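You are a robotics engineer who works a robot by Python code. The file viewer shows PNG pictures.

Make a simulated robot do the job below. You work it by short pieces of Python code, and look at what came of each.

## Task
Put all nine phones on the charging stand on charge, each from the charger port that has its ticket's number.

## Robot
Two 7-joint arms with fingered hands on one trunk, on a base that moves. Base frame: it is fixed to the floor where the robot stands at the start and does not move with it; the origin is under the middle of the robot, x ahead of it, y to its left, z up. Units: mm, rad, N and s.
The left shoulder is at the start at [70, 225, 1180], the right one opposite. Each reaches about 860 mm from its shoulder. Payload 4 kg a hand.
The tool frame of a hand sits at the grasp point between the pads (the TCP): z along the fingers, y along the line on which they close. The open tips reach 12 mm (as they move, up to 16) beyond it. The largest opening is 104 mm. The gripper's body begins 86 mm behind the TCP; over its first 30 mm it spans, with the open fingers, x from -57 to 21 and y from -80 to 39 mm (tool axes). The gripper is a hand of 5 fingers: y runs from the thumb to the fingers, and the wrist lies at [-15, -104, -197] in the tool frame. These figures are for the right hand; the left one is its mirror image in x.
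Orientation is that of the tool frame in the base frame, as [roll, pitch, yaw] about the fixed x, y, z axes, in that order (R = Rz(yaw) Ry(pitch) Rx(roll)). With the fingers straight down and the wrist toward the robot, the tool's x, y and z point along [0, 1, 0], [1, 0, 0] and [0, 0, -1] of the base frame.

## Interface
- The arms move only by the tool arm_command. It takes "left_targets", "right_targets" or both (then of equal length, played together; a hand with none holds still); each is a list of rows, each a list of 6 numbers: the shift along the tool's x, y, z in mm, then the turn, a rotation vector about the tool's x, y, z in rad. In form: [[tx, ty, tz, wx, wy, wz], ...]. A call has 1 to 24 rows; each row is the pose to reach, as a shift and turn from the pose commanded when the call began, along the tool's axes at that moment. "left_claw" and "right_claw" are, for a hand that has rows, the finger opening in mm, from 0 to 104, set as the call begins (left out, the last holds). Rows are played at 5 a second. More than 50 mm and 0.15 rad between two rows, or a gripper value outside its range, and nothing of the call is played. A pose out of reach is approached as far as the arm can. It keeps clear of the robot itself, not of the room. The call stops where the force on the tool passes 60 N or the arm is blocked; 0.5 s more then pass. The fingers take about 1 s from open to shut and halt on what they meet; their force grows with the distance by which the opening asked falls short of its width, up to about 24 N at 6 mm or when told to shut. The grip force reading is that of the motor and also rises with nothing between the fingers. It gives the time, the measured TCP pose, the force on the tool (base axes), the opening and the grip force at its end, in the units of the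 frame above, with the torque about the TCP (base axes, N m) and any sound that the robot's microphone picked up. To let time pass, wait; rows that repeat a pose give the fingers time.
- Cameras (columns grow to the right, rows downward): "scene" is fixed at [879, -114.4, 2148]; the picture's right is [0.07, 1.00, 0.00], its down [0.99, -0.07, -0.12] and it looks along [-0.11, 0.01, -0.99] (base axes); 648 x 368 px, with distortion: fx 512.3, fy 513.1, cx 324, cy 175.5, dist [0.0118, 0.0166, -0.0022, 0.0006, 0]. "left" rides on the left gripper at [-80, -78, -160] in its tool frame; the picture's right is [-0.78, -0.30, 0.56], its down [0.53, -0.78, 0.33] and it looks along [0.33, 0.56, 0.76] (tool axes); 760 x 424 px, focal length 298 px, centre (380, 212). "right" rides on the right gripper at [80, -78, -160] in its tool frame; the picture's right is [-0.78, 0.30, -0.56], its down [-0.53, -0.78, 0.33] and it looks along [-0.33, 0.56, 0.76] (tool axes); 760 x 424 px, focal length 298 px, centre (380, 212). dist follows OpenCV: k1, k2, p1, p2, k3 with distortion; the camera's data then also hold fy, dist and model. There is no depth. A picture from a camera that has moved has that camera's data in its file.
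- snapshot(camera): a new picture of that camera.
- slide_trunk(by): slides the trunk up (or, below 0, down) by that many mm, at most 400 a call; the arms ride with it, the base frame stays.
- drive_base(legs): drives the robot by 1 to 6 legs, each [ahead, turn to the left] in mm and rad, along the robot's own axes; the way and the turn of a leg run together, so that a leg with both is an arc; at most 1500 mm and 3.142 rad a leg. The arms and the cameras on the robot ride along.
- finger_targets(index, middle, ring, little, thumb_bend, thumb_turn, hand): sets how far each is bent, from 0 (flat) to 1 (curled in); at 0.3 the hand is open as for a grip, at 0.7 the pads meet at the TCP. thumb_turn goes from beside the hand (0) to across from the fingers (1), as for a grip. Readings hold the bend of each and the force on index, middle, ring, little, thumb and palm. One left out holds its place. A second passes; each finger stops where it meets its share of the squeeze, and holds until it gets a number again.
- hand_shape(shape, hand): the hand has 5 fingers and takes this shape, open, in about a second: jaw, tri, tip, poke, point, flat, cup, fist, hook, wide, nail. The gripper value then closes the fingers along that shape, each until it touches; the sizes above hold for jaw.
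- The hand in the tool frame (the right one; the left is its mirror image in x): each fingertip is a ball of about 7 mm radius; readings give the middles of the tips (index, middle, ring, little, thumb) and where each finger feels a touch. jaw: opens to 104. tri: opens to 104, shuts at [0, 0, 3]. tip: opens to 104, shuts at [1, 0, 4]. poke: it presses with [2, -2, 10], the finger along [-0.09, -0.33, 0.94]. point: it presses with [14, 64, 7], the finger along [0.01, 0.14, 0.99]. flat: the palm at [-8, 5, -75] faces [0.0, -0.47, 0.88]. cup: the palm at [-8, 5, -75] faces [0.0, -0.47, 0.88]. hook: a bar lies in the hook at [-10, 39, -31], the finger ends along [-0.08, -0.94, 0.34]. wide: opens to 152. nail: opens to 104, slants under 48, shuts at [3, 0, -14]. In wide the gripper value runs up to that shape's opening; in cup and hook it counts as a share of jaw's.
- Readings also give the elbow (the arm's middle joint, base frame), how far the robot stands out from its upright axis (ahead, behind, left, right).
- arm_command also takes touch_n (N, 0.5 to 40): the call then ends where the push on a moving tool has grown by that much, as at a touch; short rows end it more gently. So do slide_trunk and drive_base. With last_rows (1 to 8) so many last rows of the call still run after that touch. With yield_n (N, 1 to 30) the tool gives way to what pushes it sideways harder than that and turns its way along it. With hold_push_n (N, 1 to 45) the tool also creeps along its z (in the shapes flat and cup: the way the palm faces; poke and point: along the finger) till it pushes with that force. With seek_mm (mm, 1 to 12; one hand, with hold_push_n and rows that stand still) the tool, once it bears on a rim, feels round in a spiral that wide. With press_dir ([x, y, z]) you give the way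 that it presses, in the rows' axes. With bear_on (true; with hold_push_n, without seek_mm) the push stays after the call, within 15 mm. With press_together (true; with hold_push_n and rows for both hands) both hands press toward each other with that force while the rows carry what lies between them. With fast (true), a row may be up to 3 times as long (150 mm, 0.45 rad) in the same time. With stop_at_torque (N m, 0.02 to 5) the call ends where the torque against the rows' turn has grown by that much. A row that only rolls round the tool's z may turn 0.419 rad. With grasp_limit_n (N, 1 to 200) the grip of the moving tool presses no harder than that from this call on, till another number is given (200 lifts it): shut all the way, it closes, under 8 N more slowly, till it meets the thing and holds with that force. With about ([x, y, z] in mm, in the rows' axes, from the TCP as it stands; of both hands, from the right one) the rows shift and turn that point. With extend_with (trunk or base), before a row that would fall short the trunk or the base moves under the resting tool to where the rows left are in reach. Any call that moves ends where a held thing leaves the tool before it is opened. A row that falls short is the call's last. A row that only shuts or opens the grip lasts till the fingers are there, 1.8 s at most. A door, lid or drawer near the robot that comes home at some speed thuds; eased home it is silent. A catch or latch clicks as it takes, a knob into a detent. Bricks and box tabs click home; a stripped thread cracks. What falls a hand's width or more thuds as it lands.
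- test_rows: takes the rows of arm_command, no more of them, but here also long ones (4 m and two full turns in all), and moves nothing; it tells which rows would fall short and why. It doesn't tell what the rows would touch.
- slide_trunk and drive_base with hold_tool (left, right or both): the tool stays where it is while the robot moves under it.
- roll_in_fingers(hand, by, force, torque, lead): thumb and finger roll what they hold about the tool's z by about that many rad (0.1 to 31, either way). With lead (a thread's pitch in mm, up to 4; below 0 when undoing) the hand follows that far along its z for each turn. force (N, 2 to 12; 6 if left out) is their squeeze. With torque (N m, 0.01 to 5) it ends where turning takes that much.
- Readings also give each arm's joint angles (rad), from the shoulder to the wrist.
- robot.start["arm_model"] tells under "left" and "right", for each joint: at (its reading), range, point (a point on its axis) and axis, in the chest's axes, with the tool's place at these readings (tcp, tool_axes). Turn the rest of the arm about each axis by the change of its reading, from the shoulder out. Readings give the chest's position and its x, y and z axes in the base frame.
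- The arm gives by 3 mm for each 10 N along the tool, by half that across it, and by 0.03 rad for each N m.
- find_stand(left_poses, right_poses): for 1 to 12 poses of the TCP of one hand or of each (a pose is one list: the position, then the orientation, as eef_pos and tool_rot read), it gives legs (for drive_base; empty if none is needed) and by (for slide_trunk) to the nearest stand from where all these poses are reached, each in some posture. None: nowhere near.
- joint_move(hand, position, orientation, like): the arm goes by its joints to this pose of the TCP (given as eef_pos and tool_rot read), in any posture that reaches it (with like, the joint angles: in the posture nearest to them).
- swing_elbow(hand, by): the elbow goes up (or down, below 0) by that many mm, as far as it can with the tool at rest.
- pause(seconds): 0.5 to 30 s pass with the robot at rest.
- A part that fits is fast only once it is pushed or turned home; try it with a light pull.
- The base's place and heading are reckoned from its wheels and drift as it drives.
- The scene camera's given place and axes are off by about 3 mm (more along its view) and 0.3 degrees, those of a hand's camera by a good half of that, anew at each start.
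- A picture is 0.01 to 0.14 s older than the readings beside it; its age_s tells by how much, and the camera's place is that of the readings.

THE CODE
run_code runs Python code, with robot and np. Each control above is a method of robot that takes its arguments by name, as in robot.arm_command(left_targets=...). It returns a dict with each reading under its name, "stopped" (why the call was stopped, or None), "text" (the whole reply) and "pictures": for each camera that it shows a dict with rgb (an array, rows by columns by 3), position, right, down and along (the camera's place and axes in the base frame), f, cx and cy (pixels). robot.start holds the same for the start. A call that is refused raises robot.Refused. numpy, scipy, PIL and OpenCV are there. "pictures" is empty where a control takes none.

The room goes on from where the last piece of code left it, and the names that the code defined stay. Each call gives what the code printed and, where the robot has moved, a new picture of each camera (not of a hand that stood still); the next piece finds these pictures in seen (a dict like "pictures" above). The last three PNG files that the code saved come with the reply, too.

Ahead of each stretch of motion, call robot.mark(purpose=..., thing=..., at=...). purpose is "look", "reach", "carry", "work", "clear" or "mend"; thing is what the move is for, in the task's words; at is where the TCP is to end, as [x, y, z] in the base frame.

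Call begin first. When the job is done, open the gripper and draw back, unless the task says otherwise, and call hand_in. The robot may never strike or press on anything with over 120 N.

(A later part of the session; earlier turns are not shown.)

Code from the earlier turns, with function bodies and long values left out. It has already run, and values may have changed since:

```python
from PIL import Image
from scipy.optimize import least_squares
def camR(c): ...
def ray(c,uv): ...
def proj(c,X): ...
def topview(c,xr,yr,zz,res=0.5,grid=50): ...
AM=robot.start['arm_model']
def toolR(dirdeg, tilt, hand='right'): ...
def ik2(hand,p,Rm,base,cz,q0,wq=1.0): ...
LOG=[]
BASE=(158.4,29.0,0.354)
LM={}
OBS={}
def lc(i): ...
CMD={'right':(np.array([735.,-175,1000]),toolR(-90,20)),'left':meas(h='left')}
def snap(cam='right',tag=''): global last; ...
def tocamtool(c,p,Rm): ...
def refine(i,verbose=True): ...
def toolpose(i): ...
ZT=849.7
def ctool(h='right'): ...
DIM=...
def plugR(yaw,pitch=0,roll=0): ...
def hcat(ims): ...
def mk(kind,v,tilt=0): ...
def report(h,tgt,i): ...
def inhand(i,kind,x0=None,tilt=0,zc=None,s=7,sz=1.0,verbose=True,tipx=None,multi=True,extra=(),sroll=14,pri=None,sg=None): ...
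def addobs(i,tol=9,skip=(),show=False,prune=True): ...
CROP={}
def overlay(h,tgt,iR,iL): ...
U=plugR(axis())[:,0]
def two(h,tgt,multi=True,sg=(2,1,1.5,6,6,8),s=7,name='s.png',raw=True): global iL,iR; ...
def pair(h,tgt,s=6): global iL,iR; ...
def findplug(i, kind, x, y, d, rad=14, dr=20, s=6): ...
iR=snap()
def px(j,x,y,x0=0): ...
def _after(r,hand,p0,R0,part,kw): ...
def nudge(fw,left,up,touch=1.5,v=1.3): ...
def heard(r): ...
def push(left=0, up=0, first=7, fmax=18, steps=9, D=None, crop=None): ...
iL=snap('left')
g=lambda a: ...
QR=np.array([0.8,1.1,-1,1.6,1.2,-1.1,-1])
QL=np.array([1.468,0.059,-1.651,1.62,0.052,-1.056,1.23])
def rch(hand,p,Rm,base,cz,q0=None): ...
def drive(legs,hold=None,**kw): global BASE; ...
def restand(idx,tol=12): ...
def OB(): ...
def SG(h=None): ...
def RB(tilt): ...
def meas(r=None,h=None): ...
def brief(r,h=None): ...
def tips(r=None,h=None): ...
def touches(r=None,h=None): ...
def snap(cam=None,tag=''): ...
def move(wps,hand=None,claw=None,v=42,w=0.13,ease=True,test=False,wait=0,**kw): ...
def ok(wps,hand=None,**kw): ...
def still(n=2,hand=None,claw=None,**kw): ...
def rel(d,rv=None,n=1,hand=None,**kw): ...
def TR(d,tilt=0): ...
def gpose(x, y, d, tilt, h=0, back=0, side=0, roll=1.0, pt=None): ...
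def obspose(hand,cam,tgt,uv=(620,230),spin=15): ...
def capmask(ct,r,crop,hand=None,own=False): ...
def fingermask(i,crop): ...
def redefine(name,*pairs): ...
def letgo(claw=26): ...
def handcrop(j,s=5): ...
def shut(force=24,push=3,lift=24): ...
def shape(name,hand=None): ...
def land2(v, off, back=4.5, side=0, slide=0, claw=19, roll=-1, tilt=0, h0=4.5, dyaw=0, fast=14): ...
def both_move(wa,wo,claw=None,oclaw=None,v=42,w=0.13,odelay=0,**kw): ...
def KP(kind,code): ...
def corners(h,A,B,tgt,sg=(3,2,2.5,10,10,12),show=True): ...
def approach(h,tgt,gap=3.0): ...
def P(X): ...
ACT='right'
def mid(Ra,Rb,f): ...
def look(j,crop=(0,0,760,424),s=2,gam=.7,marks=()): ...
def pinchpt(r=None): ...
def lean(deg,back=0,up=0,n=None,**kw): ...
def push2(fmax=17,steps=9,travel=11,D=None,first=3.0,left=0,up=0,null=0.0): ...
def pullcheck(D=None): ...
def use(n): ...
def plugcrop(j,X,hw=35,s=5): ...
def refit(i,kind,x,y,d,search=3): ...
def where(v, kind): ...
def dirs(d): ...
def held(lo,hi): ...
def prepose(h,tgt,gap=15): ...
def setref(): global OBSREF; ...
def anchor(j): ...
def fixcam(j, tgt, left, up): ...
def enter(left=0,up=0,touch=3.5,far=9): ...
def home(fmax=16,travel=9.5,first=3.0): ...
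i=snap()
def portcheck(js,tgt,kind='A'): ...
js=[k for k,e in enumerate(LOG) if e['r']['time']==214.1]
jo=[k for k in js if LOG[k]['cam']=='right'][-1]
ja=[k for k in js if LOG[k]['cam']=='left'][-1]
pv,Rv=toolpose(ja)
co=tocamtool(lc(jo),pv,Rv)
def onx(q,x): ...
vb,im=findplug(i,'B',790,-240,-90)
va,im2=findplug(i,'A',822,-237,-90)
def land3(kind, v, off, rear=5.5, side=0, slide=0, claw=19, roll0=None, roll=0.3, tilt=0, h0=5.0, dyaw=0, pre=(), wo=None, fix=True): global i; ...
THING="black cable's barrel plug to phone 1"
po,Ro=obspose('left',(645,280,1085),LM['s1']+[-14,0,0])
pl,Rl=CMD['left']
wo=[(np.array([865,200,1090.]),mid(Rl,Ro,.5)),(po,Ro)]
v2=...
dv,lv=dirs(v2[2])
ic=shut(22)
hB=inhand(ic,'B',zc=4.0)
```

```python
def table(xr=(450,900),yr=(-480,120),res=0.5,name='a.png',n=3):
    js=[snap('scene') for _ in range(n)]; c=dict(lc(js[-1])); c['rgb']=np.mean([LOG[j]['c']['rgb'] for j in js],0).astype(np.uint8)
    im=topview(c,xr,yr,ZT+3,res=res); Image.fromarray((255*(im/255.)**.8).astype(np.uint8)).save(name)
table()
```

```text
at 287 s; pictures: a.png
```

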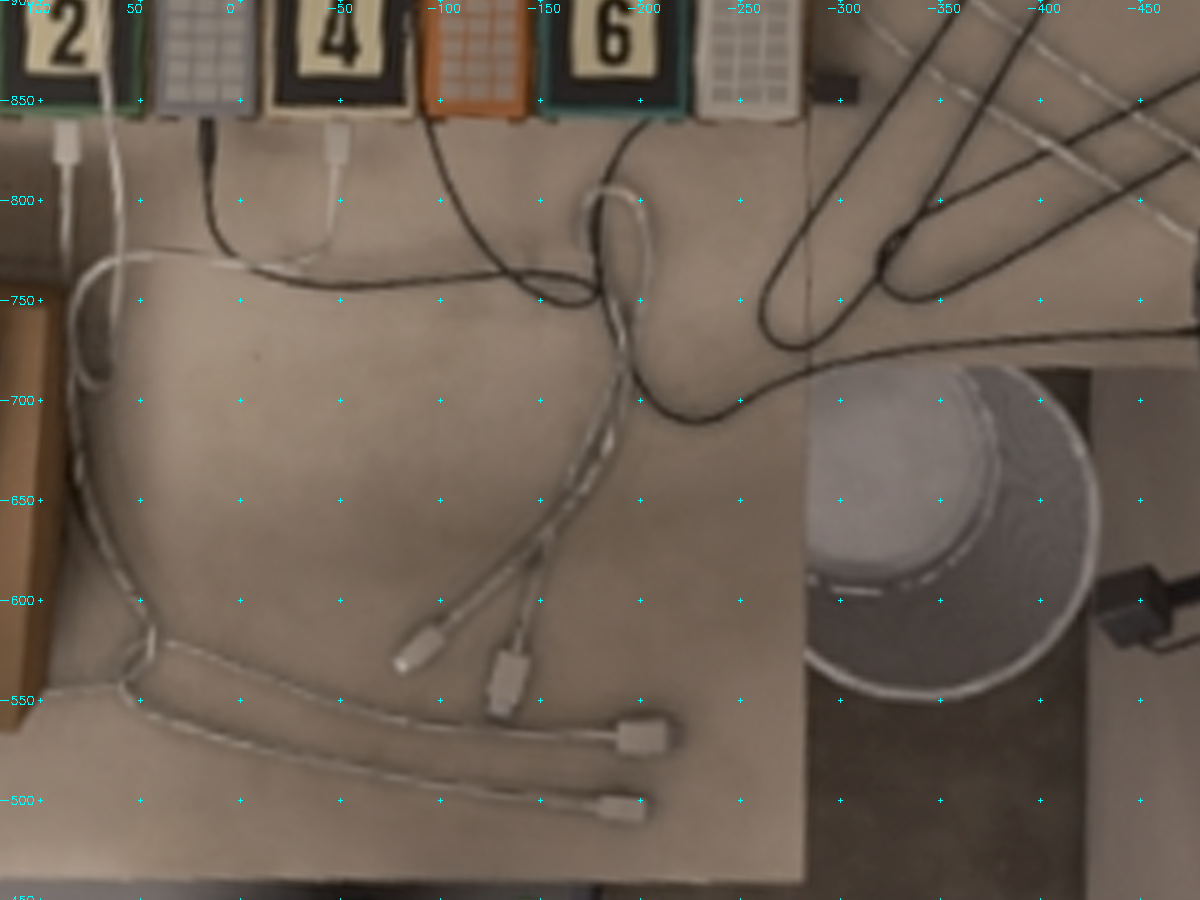

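```python
robot.mark(purpose='carry',thing=THING,at=[535,120,1055])
wp=[(np.array([715,-300,1050.]),TR(-55)),(np.array([640,-80,1065.]),TR(-15)),(np.array([545,110,1055.]),TR(20))]
if ok(wp): r=move(wp,v=40); tips(); print(last['right_joint angles'],last['right_elbow']); table(yr=(-380,220))
```

```text
r t 290.6  pos [546.1, 111.5, 1053.2] F [-0.4, -0.9, 0.3] w 4.0 ff 19.1 18.5
tips [  4.7   7.7 -14.2] [  3.2  -9.  -15.9]
[0.726, 0.511, -1.197, 2.316, 1.087, -1.321, -0.216] [618.4, -275.6, 1145.9]
at 291 s; pictures: scene, right, a.png
```

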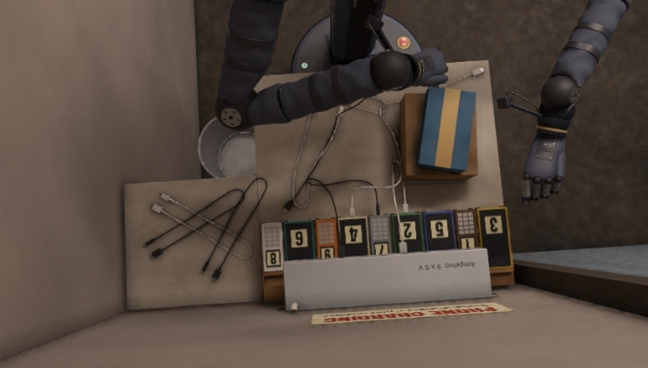

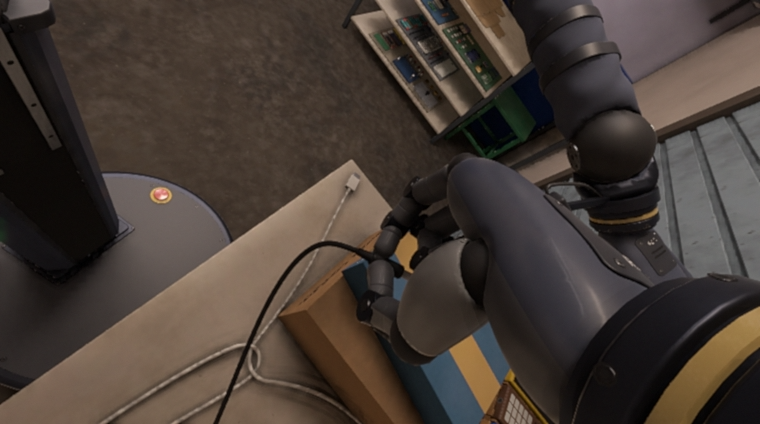

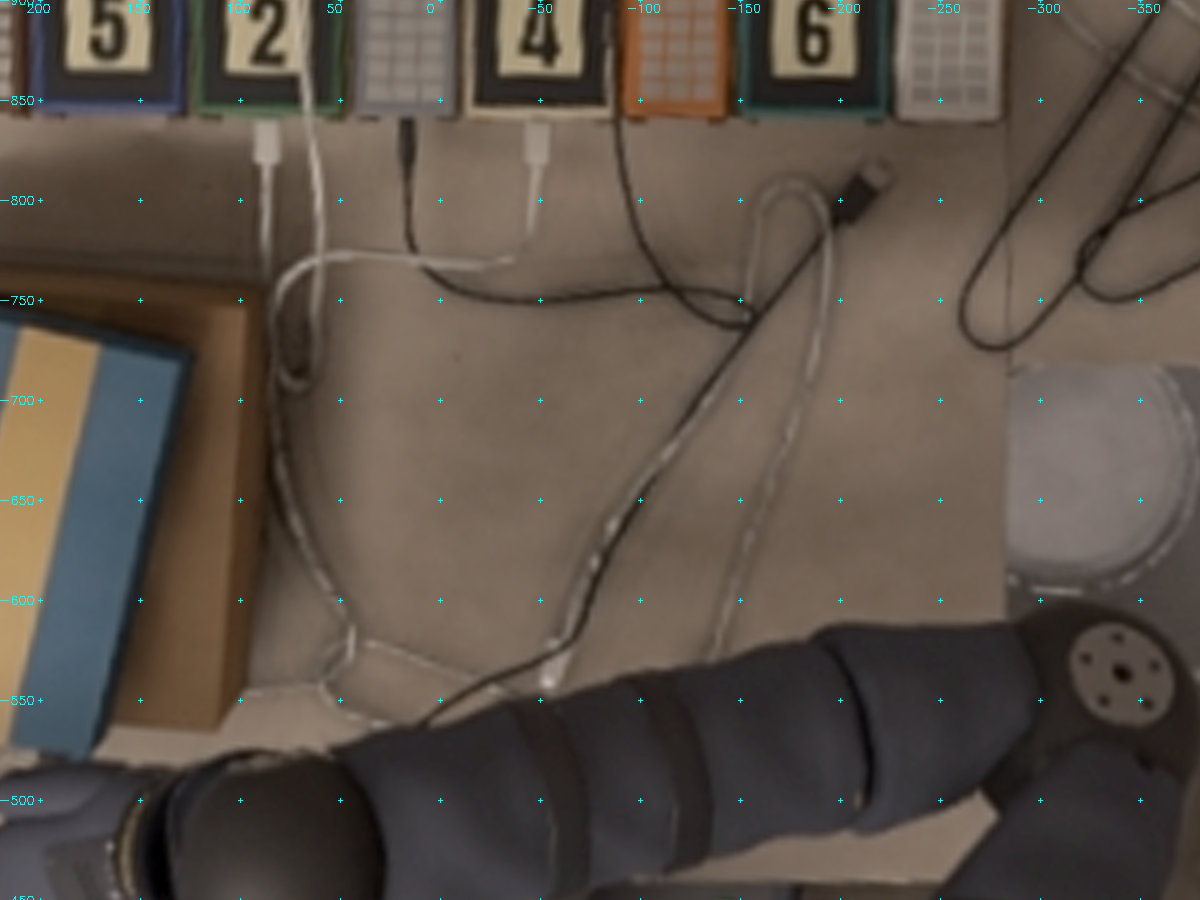

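```python
wp=[(np.array([528,135,1100.]),TR(24))]
if ok(wp): r=move(wp,v=25); tips(); table(xr=(520,880),yr=(-300,100),res=0.45)
```

```text
r t 291.9  pos [528.6, 137.7, 1099.2] F [-0.5, -0.3, -0.1] w 4.0 ff 19.0 18.6
tips [  4.7   7.7 -14.2] [  3.2  -9.  -15.9]
at 292 s; pictures: scene, right, a.png
```

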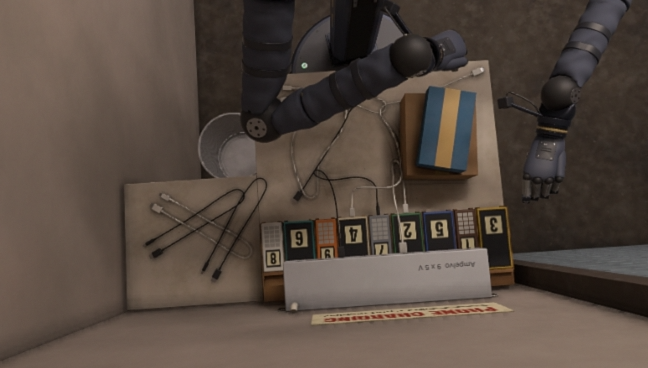

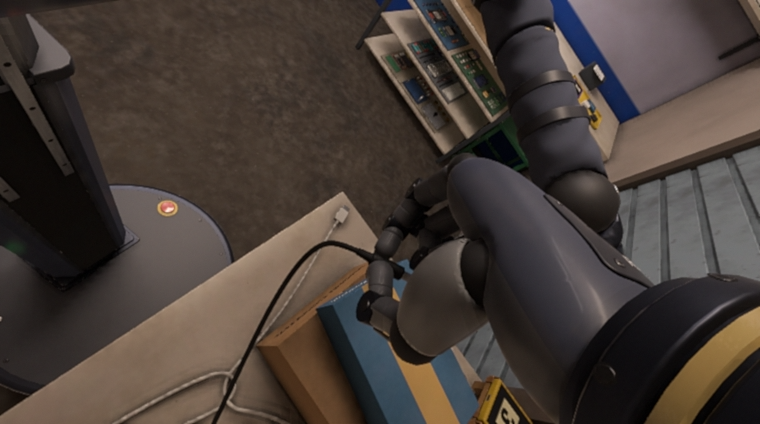

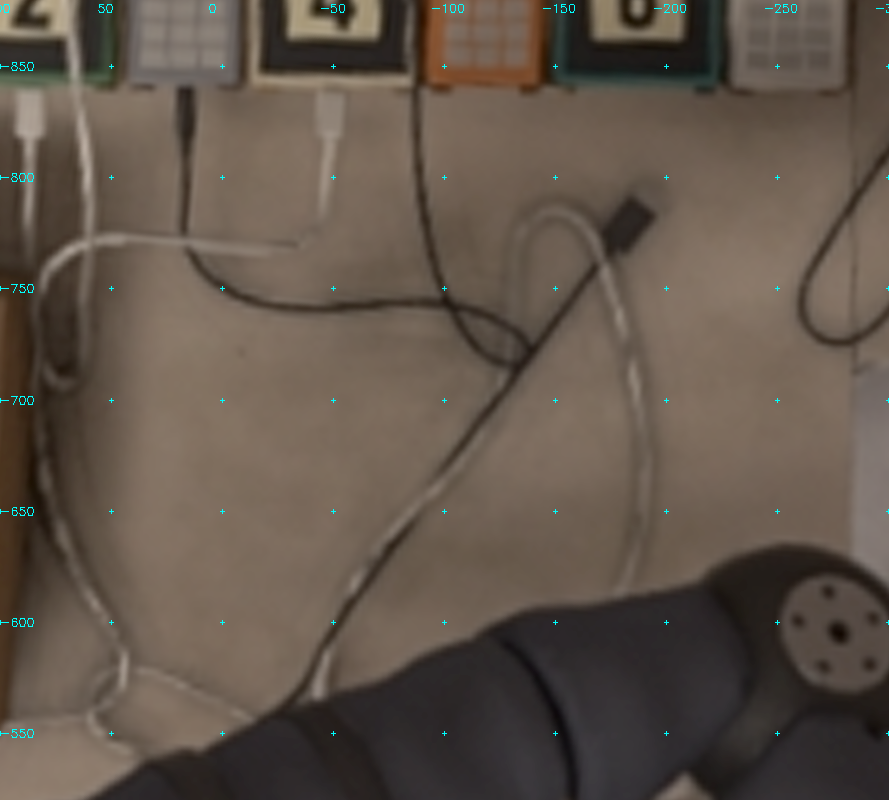

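```python
setref(); i=snap(); hB=inhand(i,'B',x0=hB['v'],zc=4.0)
pt,Rt=prepose(hB,LM['s1'],14); print(pt)
robot.mark(purpose='carry',thing=THING,at=pt.round(0).tolist())
wp=[(np.array([680,150,1055.]),TR(8)),(np.array([788,200,1005.]),Rt),(pt+[-5,-1,35],Rt),(pt+[0,0,2],Rt)]
if ok(wp):
    r=move(wp,v=40); tips(); touches(); h=two(hB,LM['s1'],multi=True,sg=(2,1,1.5,8,8,8))
```

```text
pic 250 ['p1', 'p2', 'p3', 't2', 's1', 't1', 't3'] shift [ 1.3  2.  -0.2] rot [-2.3 -0.5 -1.5] rms 0.23
inhand 251 [ -1.8   -0.89 -11.13  -1.81  13.16   0.  ] prior [  3.95  -0.25 -11.05] tip [-19.66  -1.46 -15.31] cost 366
[809.51 218.57 895.87]
r t 295.0  pos [809.0, 221.2, 892.3] F [1.0, -0.1, -0.2] w 3.5 ff 19.4 18.6
tips [  4.4   7.9 -13.6] [  3.4  -9.7 -15. ]
touch [(0, [1.4, 2.7, -10.4], [809, 224, 903]), (4, [2.4, -4.6, -10.5], [808, 217, 903])]
fit2 [ -1.48  -1.55 -11.89   0.4    6.11  -0.  ] tip [-19.72  -1.42 -13.84] cost 668
tip vs socket (in,left,up) [-11.3   3.7  -3.9] roll,pitch-up,yaw [-0.1 -0.9  1.1]
[] 3
at 295 s; pictures: scene, right, s.png
```

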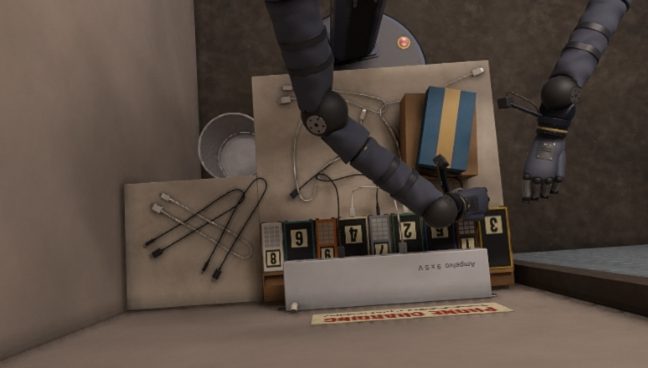

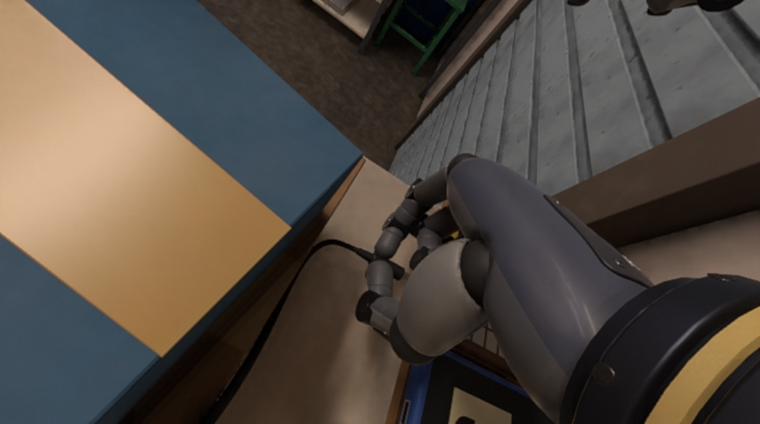

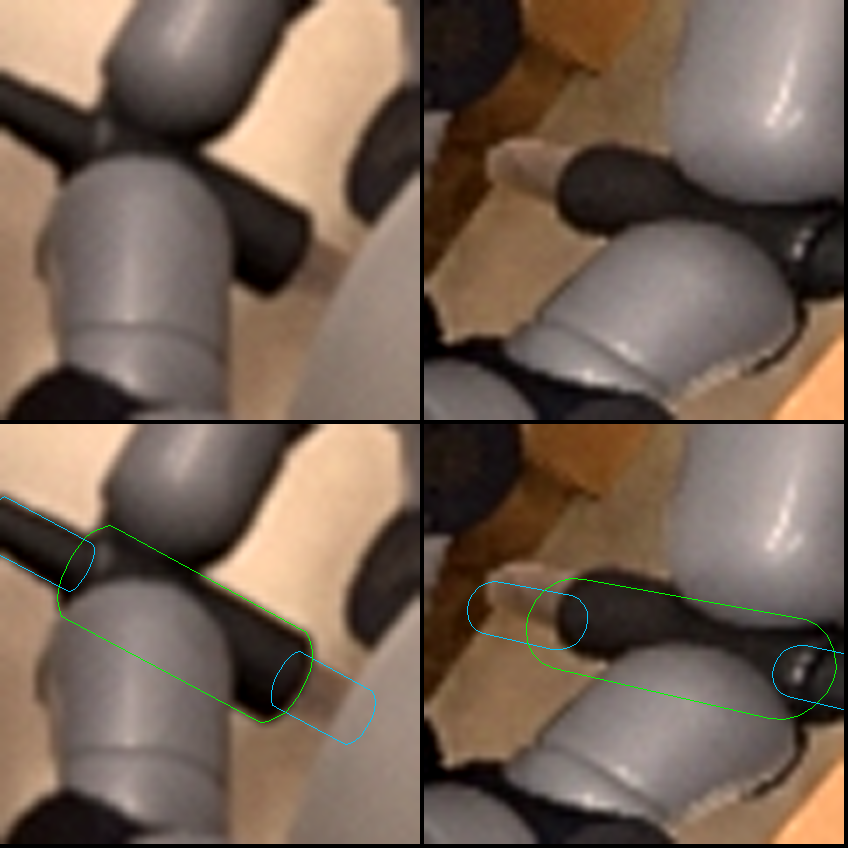

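```python
def corners(h,A,B,tgt,sg=(2,0.8,1.2,8,8,12),st=None,show=True):
    kind,tilt=h['kind'],h['tilt']; pv,Rv=toolpose(iR); cA=ctool(ACT); cL=lc(iL); Rb=RB(tilt)
    st=st or (0.9 if len([k for k in OBS if k[0]==iR])>=4 else 2.2)
    oL=(CROP[iR][2]-CROP[iR][0])*CROP[iR][4]+4; sg=np.r_[sg,st,st,st].astype(float); x0=np.r_[h['v'],0,0,0]
    if kind=='B': sg[5]=.01; x0[5]=0
    wt=lambda q:.6*(q[2] if len(q)>2 else 1)
    def f(u):
        p,Rm=u[:3],Rb@plugR(*u[3:6]); out=[(u-x0)/sg]
        out+=[(proj(cA,p+Rm@KP(kind,k))-px(iR,*q[:2]))/wt(q) for k,q in A.items()]
        out+=[(proj(cL,pv+u[6:]+Rv@(p+Rm@KP(kind,k)))-px(iL,*q[:2],x0=oL))/wt(q) for k,q in B.items()]
        return np.concatenate(out)
    r=least_squares(f,x0,loss='soft_l1',f_scale=2); n=mk(kind,r.x[:6],tilt); n['i']=iR
    e=LOG[iR]; e['pn']=e['pn'].copy(); e['pn'][:3]+=camR(lc(iR))@r.x[6:]
    print('corners',r.x[:6],'tool shift',r.x[6:],'tip',n['tip'],'res',abs(r.fun[9:]*.6).max().round(1)); n['e']=report(n,tgt,iR)
    if show: Image.fromarray(overlay(n,tgt,iR,iL)).save('o.png')
    return n
hB=inhand(iR,'B',x0=h['v'],zc=4.0)
h=corners(hB,{'F':(280,252),'R':(88,140,1.5)},{'F':(598,190),'T':(510,168),'R':(835,250,2)},LM['s1'])
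approach(h,LM['s1'],3.5)
```

```text
inhand 252 [ -2.    -1.02 -10.93  -3.53  14.19   0.  ] prior [  3.9  -0.5 -10.3] tip [-19.76  -2.12 -15.43] cost 225
corners [ -1.54  -0.96 -10.79  -1.57   9.37  -0.  ] tool shift [-1.37 -1.93 -0.07] tip [-19.64  -1.45 -13.78] res 1.4
tip vs socket (in,left,up) [-12.8   1.7  -4. ] roll,pitch-up,yaw [-0.4  2.4 -0.8]
r t 296.4  pos [818.1, 217.9, 899.1] F [-0.4, 0.5, -0.1] w 3.5 ff 19.5 18.5
tips [  4.4   7.9 -13.6] [  3.4  -9.7 -15. ]
tool [821.98 220.88 897.26] cmd [818.28 216.59 902.76]
tip vs socket (in,left,up) [-1.3  2.2  0.9] roll,pitch-up,yaw [ 0.2  0.  -0.3]
at 296 s; pictures: scene, right, o.png, s.png
```

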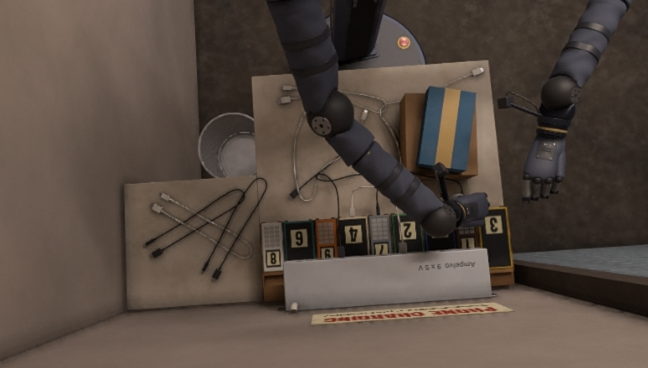

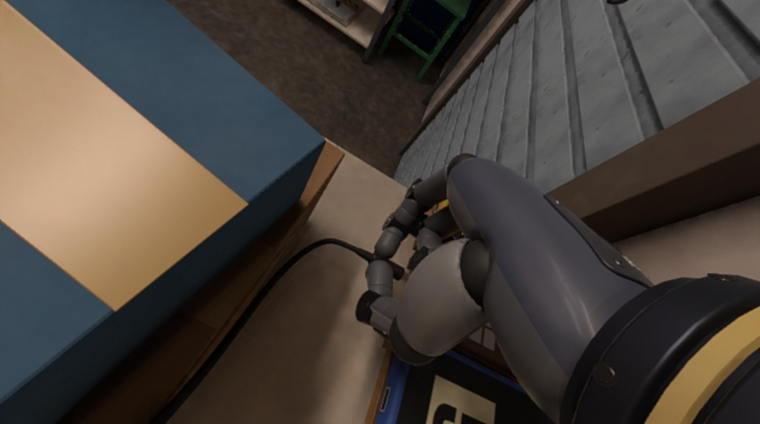

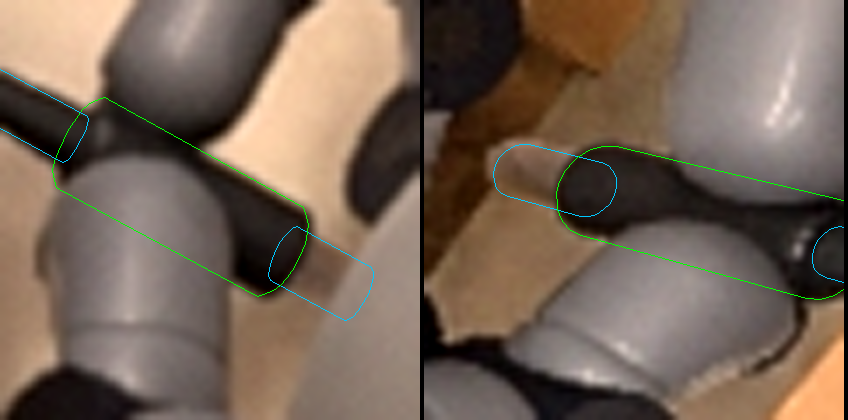

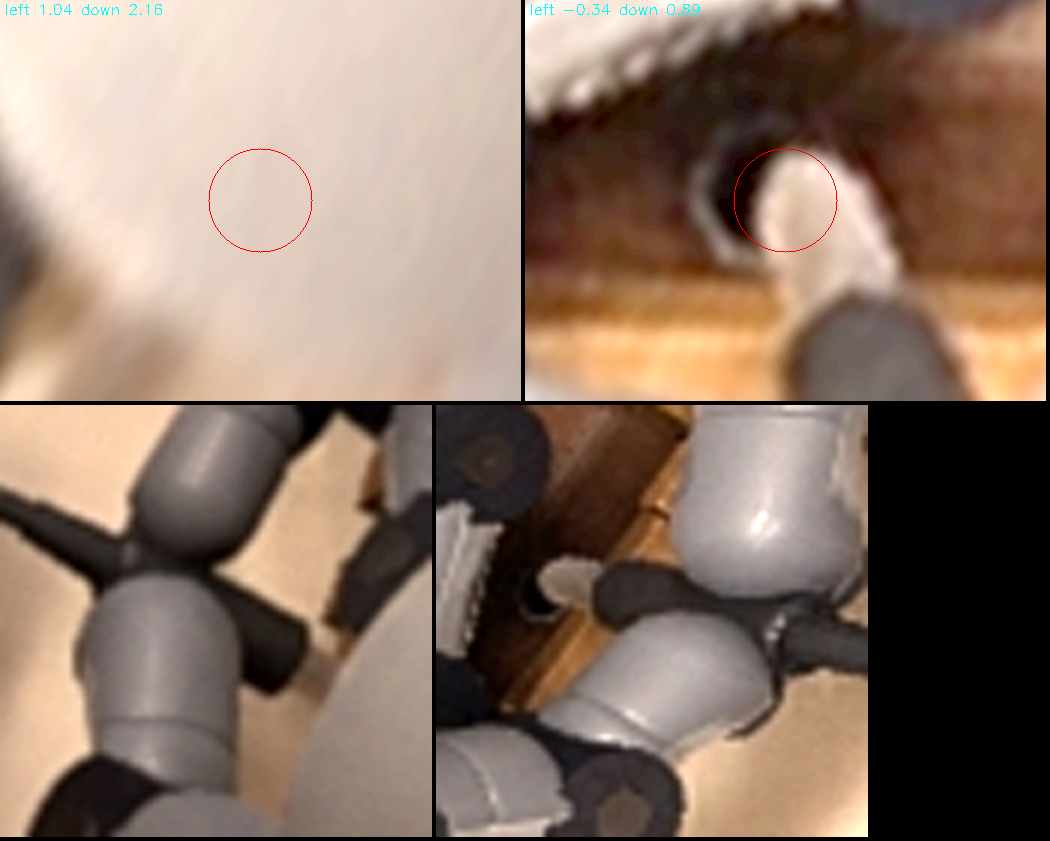

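```python
robot.mark(purpose='work',thing="barrel plug into phone 1",at=(CMD[ACT][0]+12*U).round(0).tolist())
enter(1.2,-1.7,touch=2.5,far=7); pair(h,LM['s1'])
```

```text
r t 298.4 stopped in row 7 touch pos [824.3, 219.2, 895.7] F [-0.6, 0.6, -0.2] w 3.6 ff 19.7 18.5
tips [  4.4   7.9 -13.6] [  3.4  -9.7 -15. ]
in 6.2
tool [823.82 219.4  894.84] cmd [824.29 217.76 901.06]
tip vs socket (in,left,up) [ 0.5  0.7 -1.4] roll,pitch-up,yaw [ 0.1  0.1 -0.4]
at 298 s; pictures: scene, right, s.png
```

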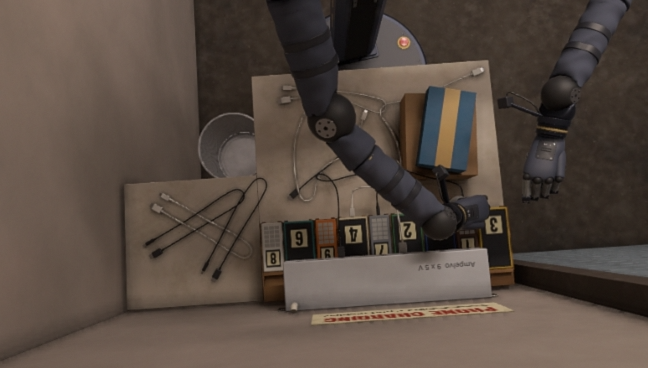

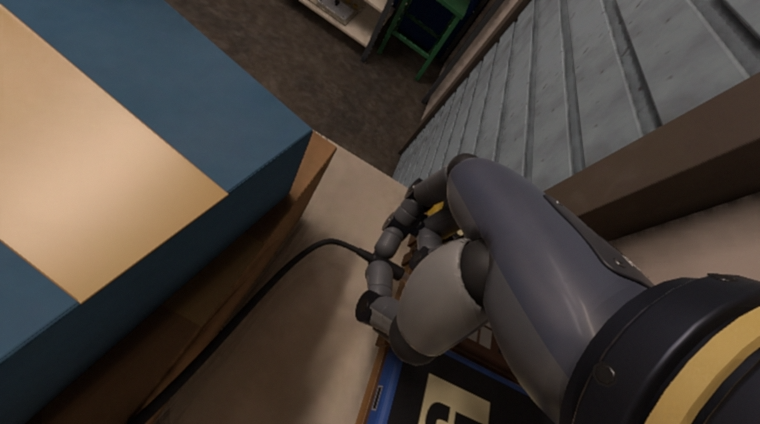

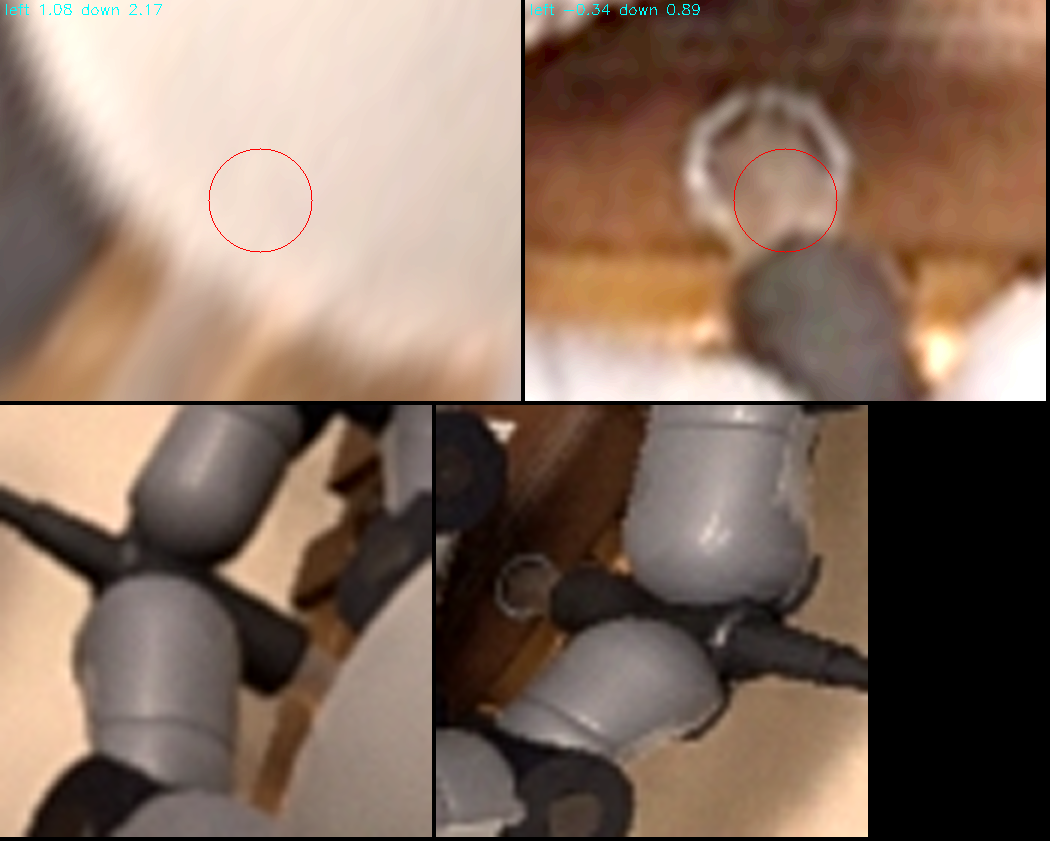

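```python
got=push2(fmax=16,steps=7,travel=11,first=3.5)
if got: pullcheck(); use('s1')
pair(h,LM['s1'])
rng=np.random.default_rng(1)
def best(hand,p,Rm,base,cz,n=8):
    rg=np.array(AM[hand]['range']); out=[]
    for k in range(n):
        q0=(QR if hand=='right' else QL) if k==0 else rng.uniform(rg[:,0]*.7,rg[:,1]*.7)
        q,e,pts=ik2(hand,p,Rm,base,cz,q0); m=np.minimum(q-rg[:,0],rg[:,1]-q)
        if e<1.5: out.append((round(m.min(),2),q.round(1).tolist(),pts[3].round(0).astype(int).tolist()))
    return sorted(out,reverse=True)[:1]
for hand in('right','left'):
    for tl in(0,20,36):
        for cz in(1280,1364,1440): print(hand,tl,cz,best(hand,(560,-135,846),toolR(170,tl,hand),BASE,cz,5))
```

```text
r t 299.1  pos [825.0, 220.7, 896.6] F [-3.7, -0.1, -0.8] w 3.3 ff 19.3 18.7
r t 299.6  pos [825.7, 219.4, 896.2] F [-4.5, -0.2, -0.5] w 3.3 ff 19.4 18.7
r t 300.1  pos [827.2, 219.9, 894.9] F [-8.7, 0.5, 0.5] w 3.0 ff 19.4 18.8
r t 300.7  pos [829.6, 221.1, 896.6] F [-11.2, 0.0, -0.1] w 3.0 ff 19.6 19.8
r t 301.2  pos [832.4, 220.0, 895.7] F [-8.0, -0.6, -0.9] w 3.0 ff 19.7 19.8
['heard: snap'] in 8.1
travel 8.1
tips [  4.    7.1 -14.6] [  4.9  -9.9 -14. ]
touch [(0, [2.3, 1.5, -9.3], [832, 221, 905]), (4, [2.4, -5.3, -11.1], [832, 215, 907])]
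r t 302.1  pos [832.1, 219.0, 897.1] F [2.9, 2.0, 0.1] w 3.0 ff 20.9 19.8
pull 2.9 []
tool [835.13 219.45 895.46] cmd [831.31 217.72 901.06]
tip vs socket (in,left,up) [11.8  0.8 -0.7] roll,pitch-up,yaw [ 0.1  0.3 -0.4]
right 0 1280 [(np.float64(0.28), [1.2, 0.6, -2.2, 2.2, 1.2, -1.7, -2.5], [677, -289, 1171])]
right 0 1364 [(np.float64(0.34), [1.0, 0.6, -2.1, 2.0, 1.0, -1.7, -2.7], [650, -284, 1198])]
right 0 1440 [(np.float64(0.27), [-0.4, -0.0, -0.3, 1.7, -0.7, -1.7, 2.2], [291, -155, 1125])]
right 20 1280 [(np.float64(0.03), [1.3, 0.6, -2.2, 2.1, 1.5, -1.6, -3.0], [682, -300, 1201])]
right 20 1364 []
right 20 1440 [(np.float64(0.49), [0.9, 0.5, -2.0, 1.6, -2.0, 1.5, -0.0], [629, -276, 1240])]
right 36 1280 [(np.float64(0.37), [1.3, 0.7, -2.1, 1.9, -1.5, 1.6, -0.2], [673, -308, 1188])]
right 36 1364 [(np.float64(0.22), [0.8, 0.6, -1.7, 1.6, -1.8, 1.8, -0.3], [620, -309, 1176])]
right 36 1440 [(np.float64(0.46), [0.9, 0.5, -2.0, 1.3, -1.7, 1.6, -0.4], [633, -261, 1237])]
left 0 1280 []
left 0 1364 []
left 0 1440 []
left 20 1280 []
left 20 1364 []
left 20 1440 []
left 36 1280 []
left 36 1364 []
left 36 1440 []
at 302 s; pictures: scene, right, t.png, s.png
```

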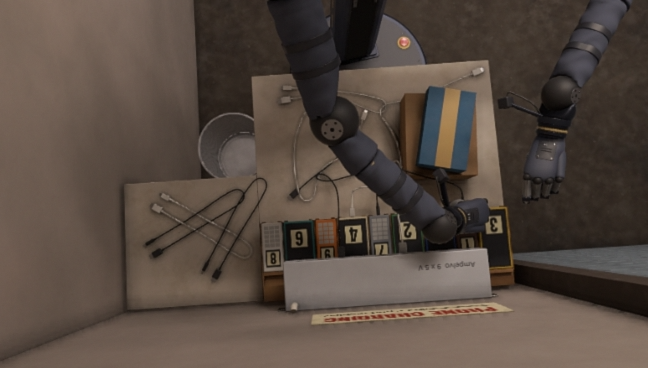

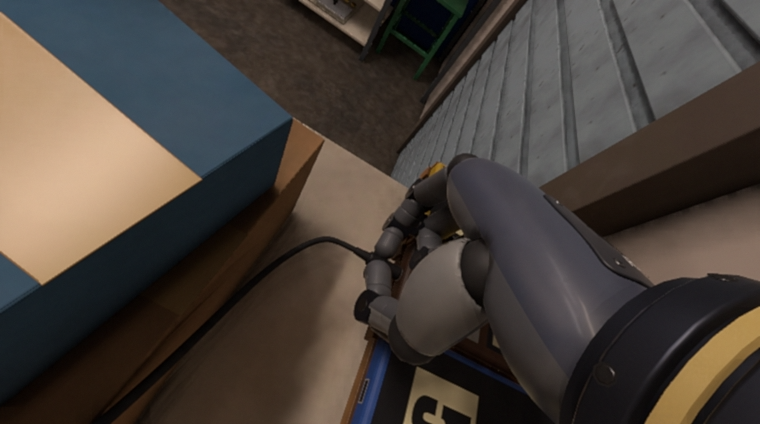

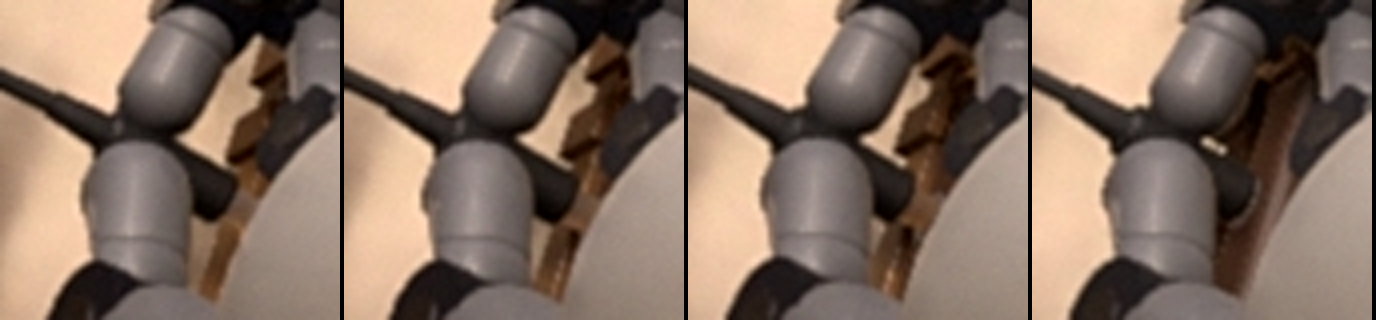

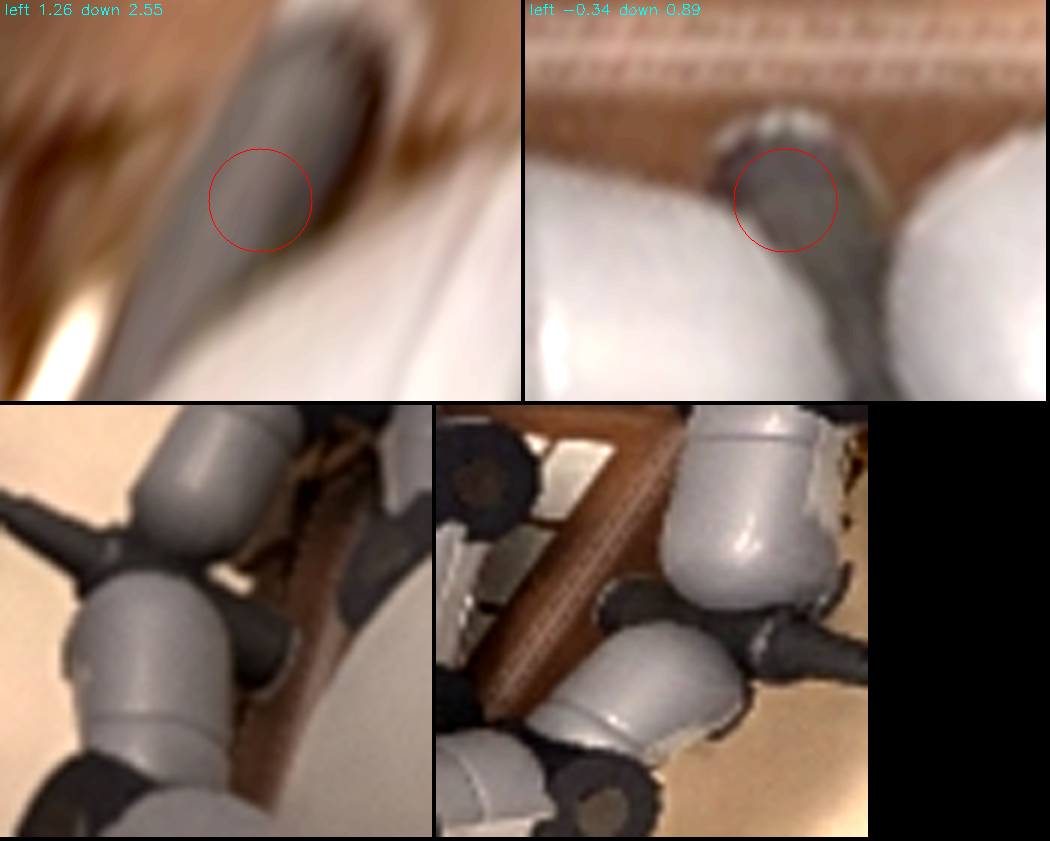

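```python
letgo(18); p0,R0=CMD[ACT]
robot.mark(purpose='reach',thing="middle white cable's A plug",at=[560,-145,880])
wp=[(p0+[-6,0,30],R0),(np.array([805,195,1015.]),TR(5,0)),(np.array([720,60,1040.]),TR(45,8)),(np.array([610,-110,985.]),TR(105,15))]
if ok(wp): r=move(wp,claw=22); print(last['right_joint angles'],last['right_elbow'])
i=snap(); addobs(i); refine(i); j=snap('left'); addobs(j); refine(j,False)
Image.fromarray(portcheck([j],LM['s1'],'B')).save('t.png')
Image.fromarray(topview(lc(i),(460,720),(-280,80),ZT+4,res=0.4)).save('b.png'); table(xr=(450,880),yr=(-300,240),res=0.55)
```

```text
r t 303.6  pos [829.5, 219.0, 896.8] F [-0.8, 0.0, -0.5] w 18.3 ff 0.0 0.0
r t 307.6  pos [609.4, -108.3, 981.7] F [0.3, -0.6, 1.2] w 23.3 ff 0.0 0.1
[1.009, 0.972, -1.518, 1.997, 1.77, -1.557, -2.346] [601.9, -393.3, 1258.8]
at 308 s; pictures: scene, right, t.png, b.png, a.png
```

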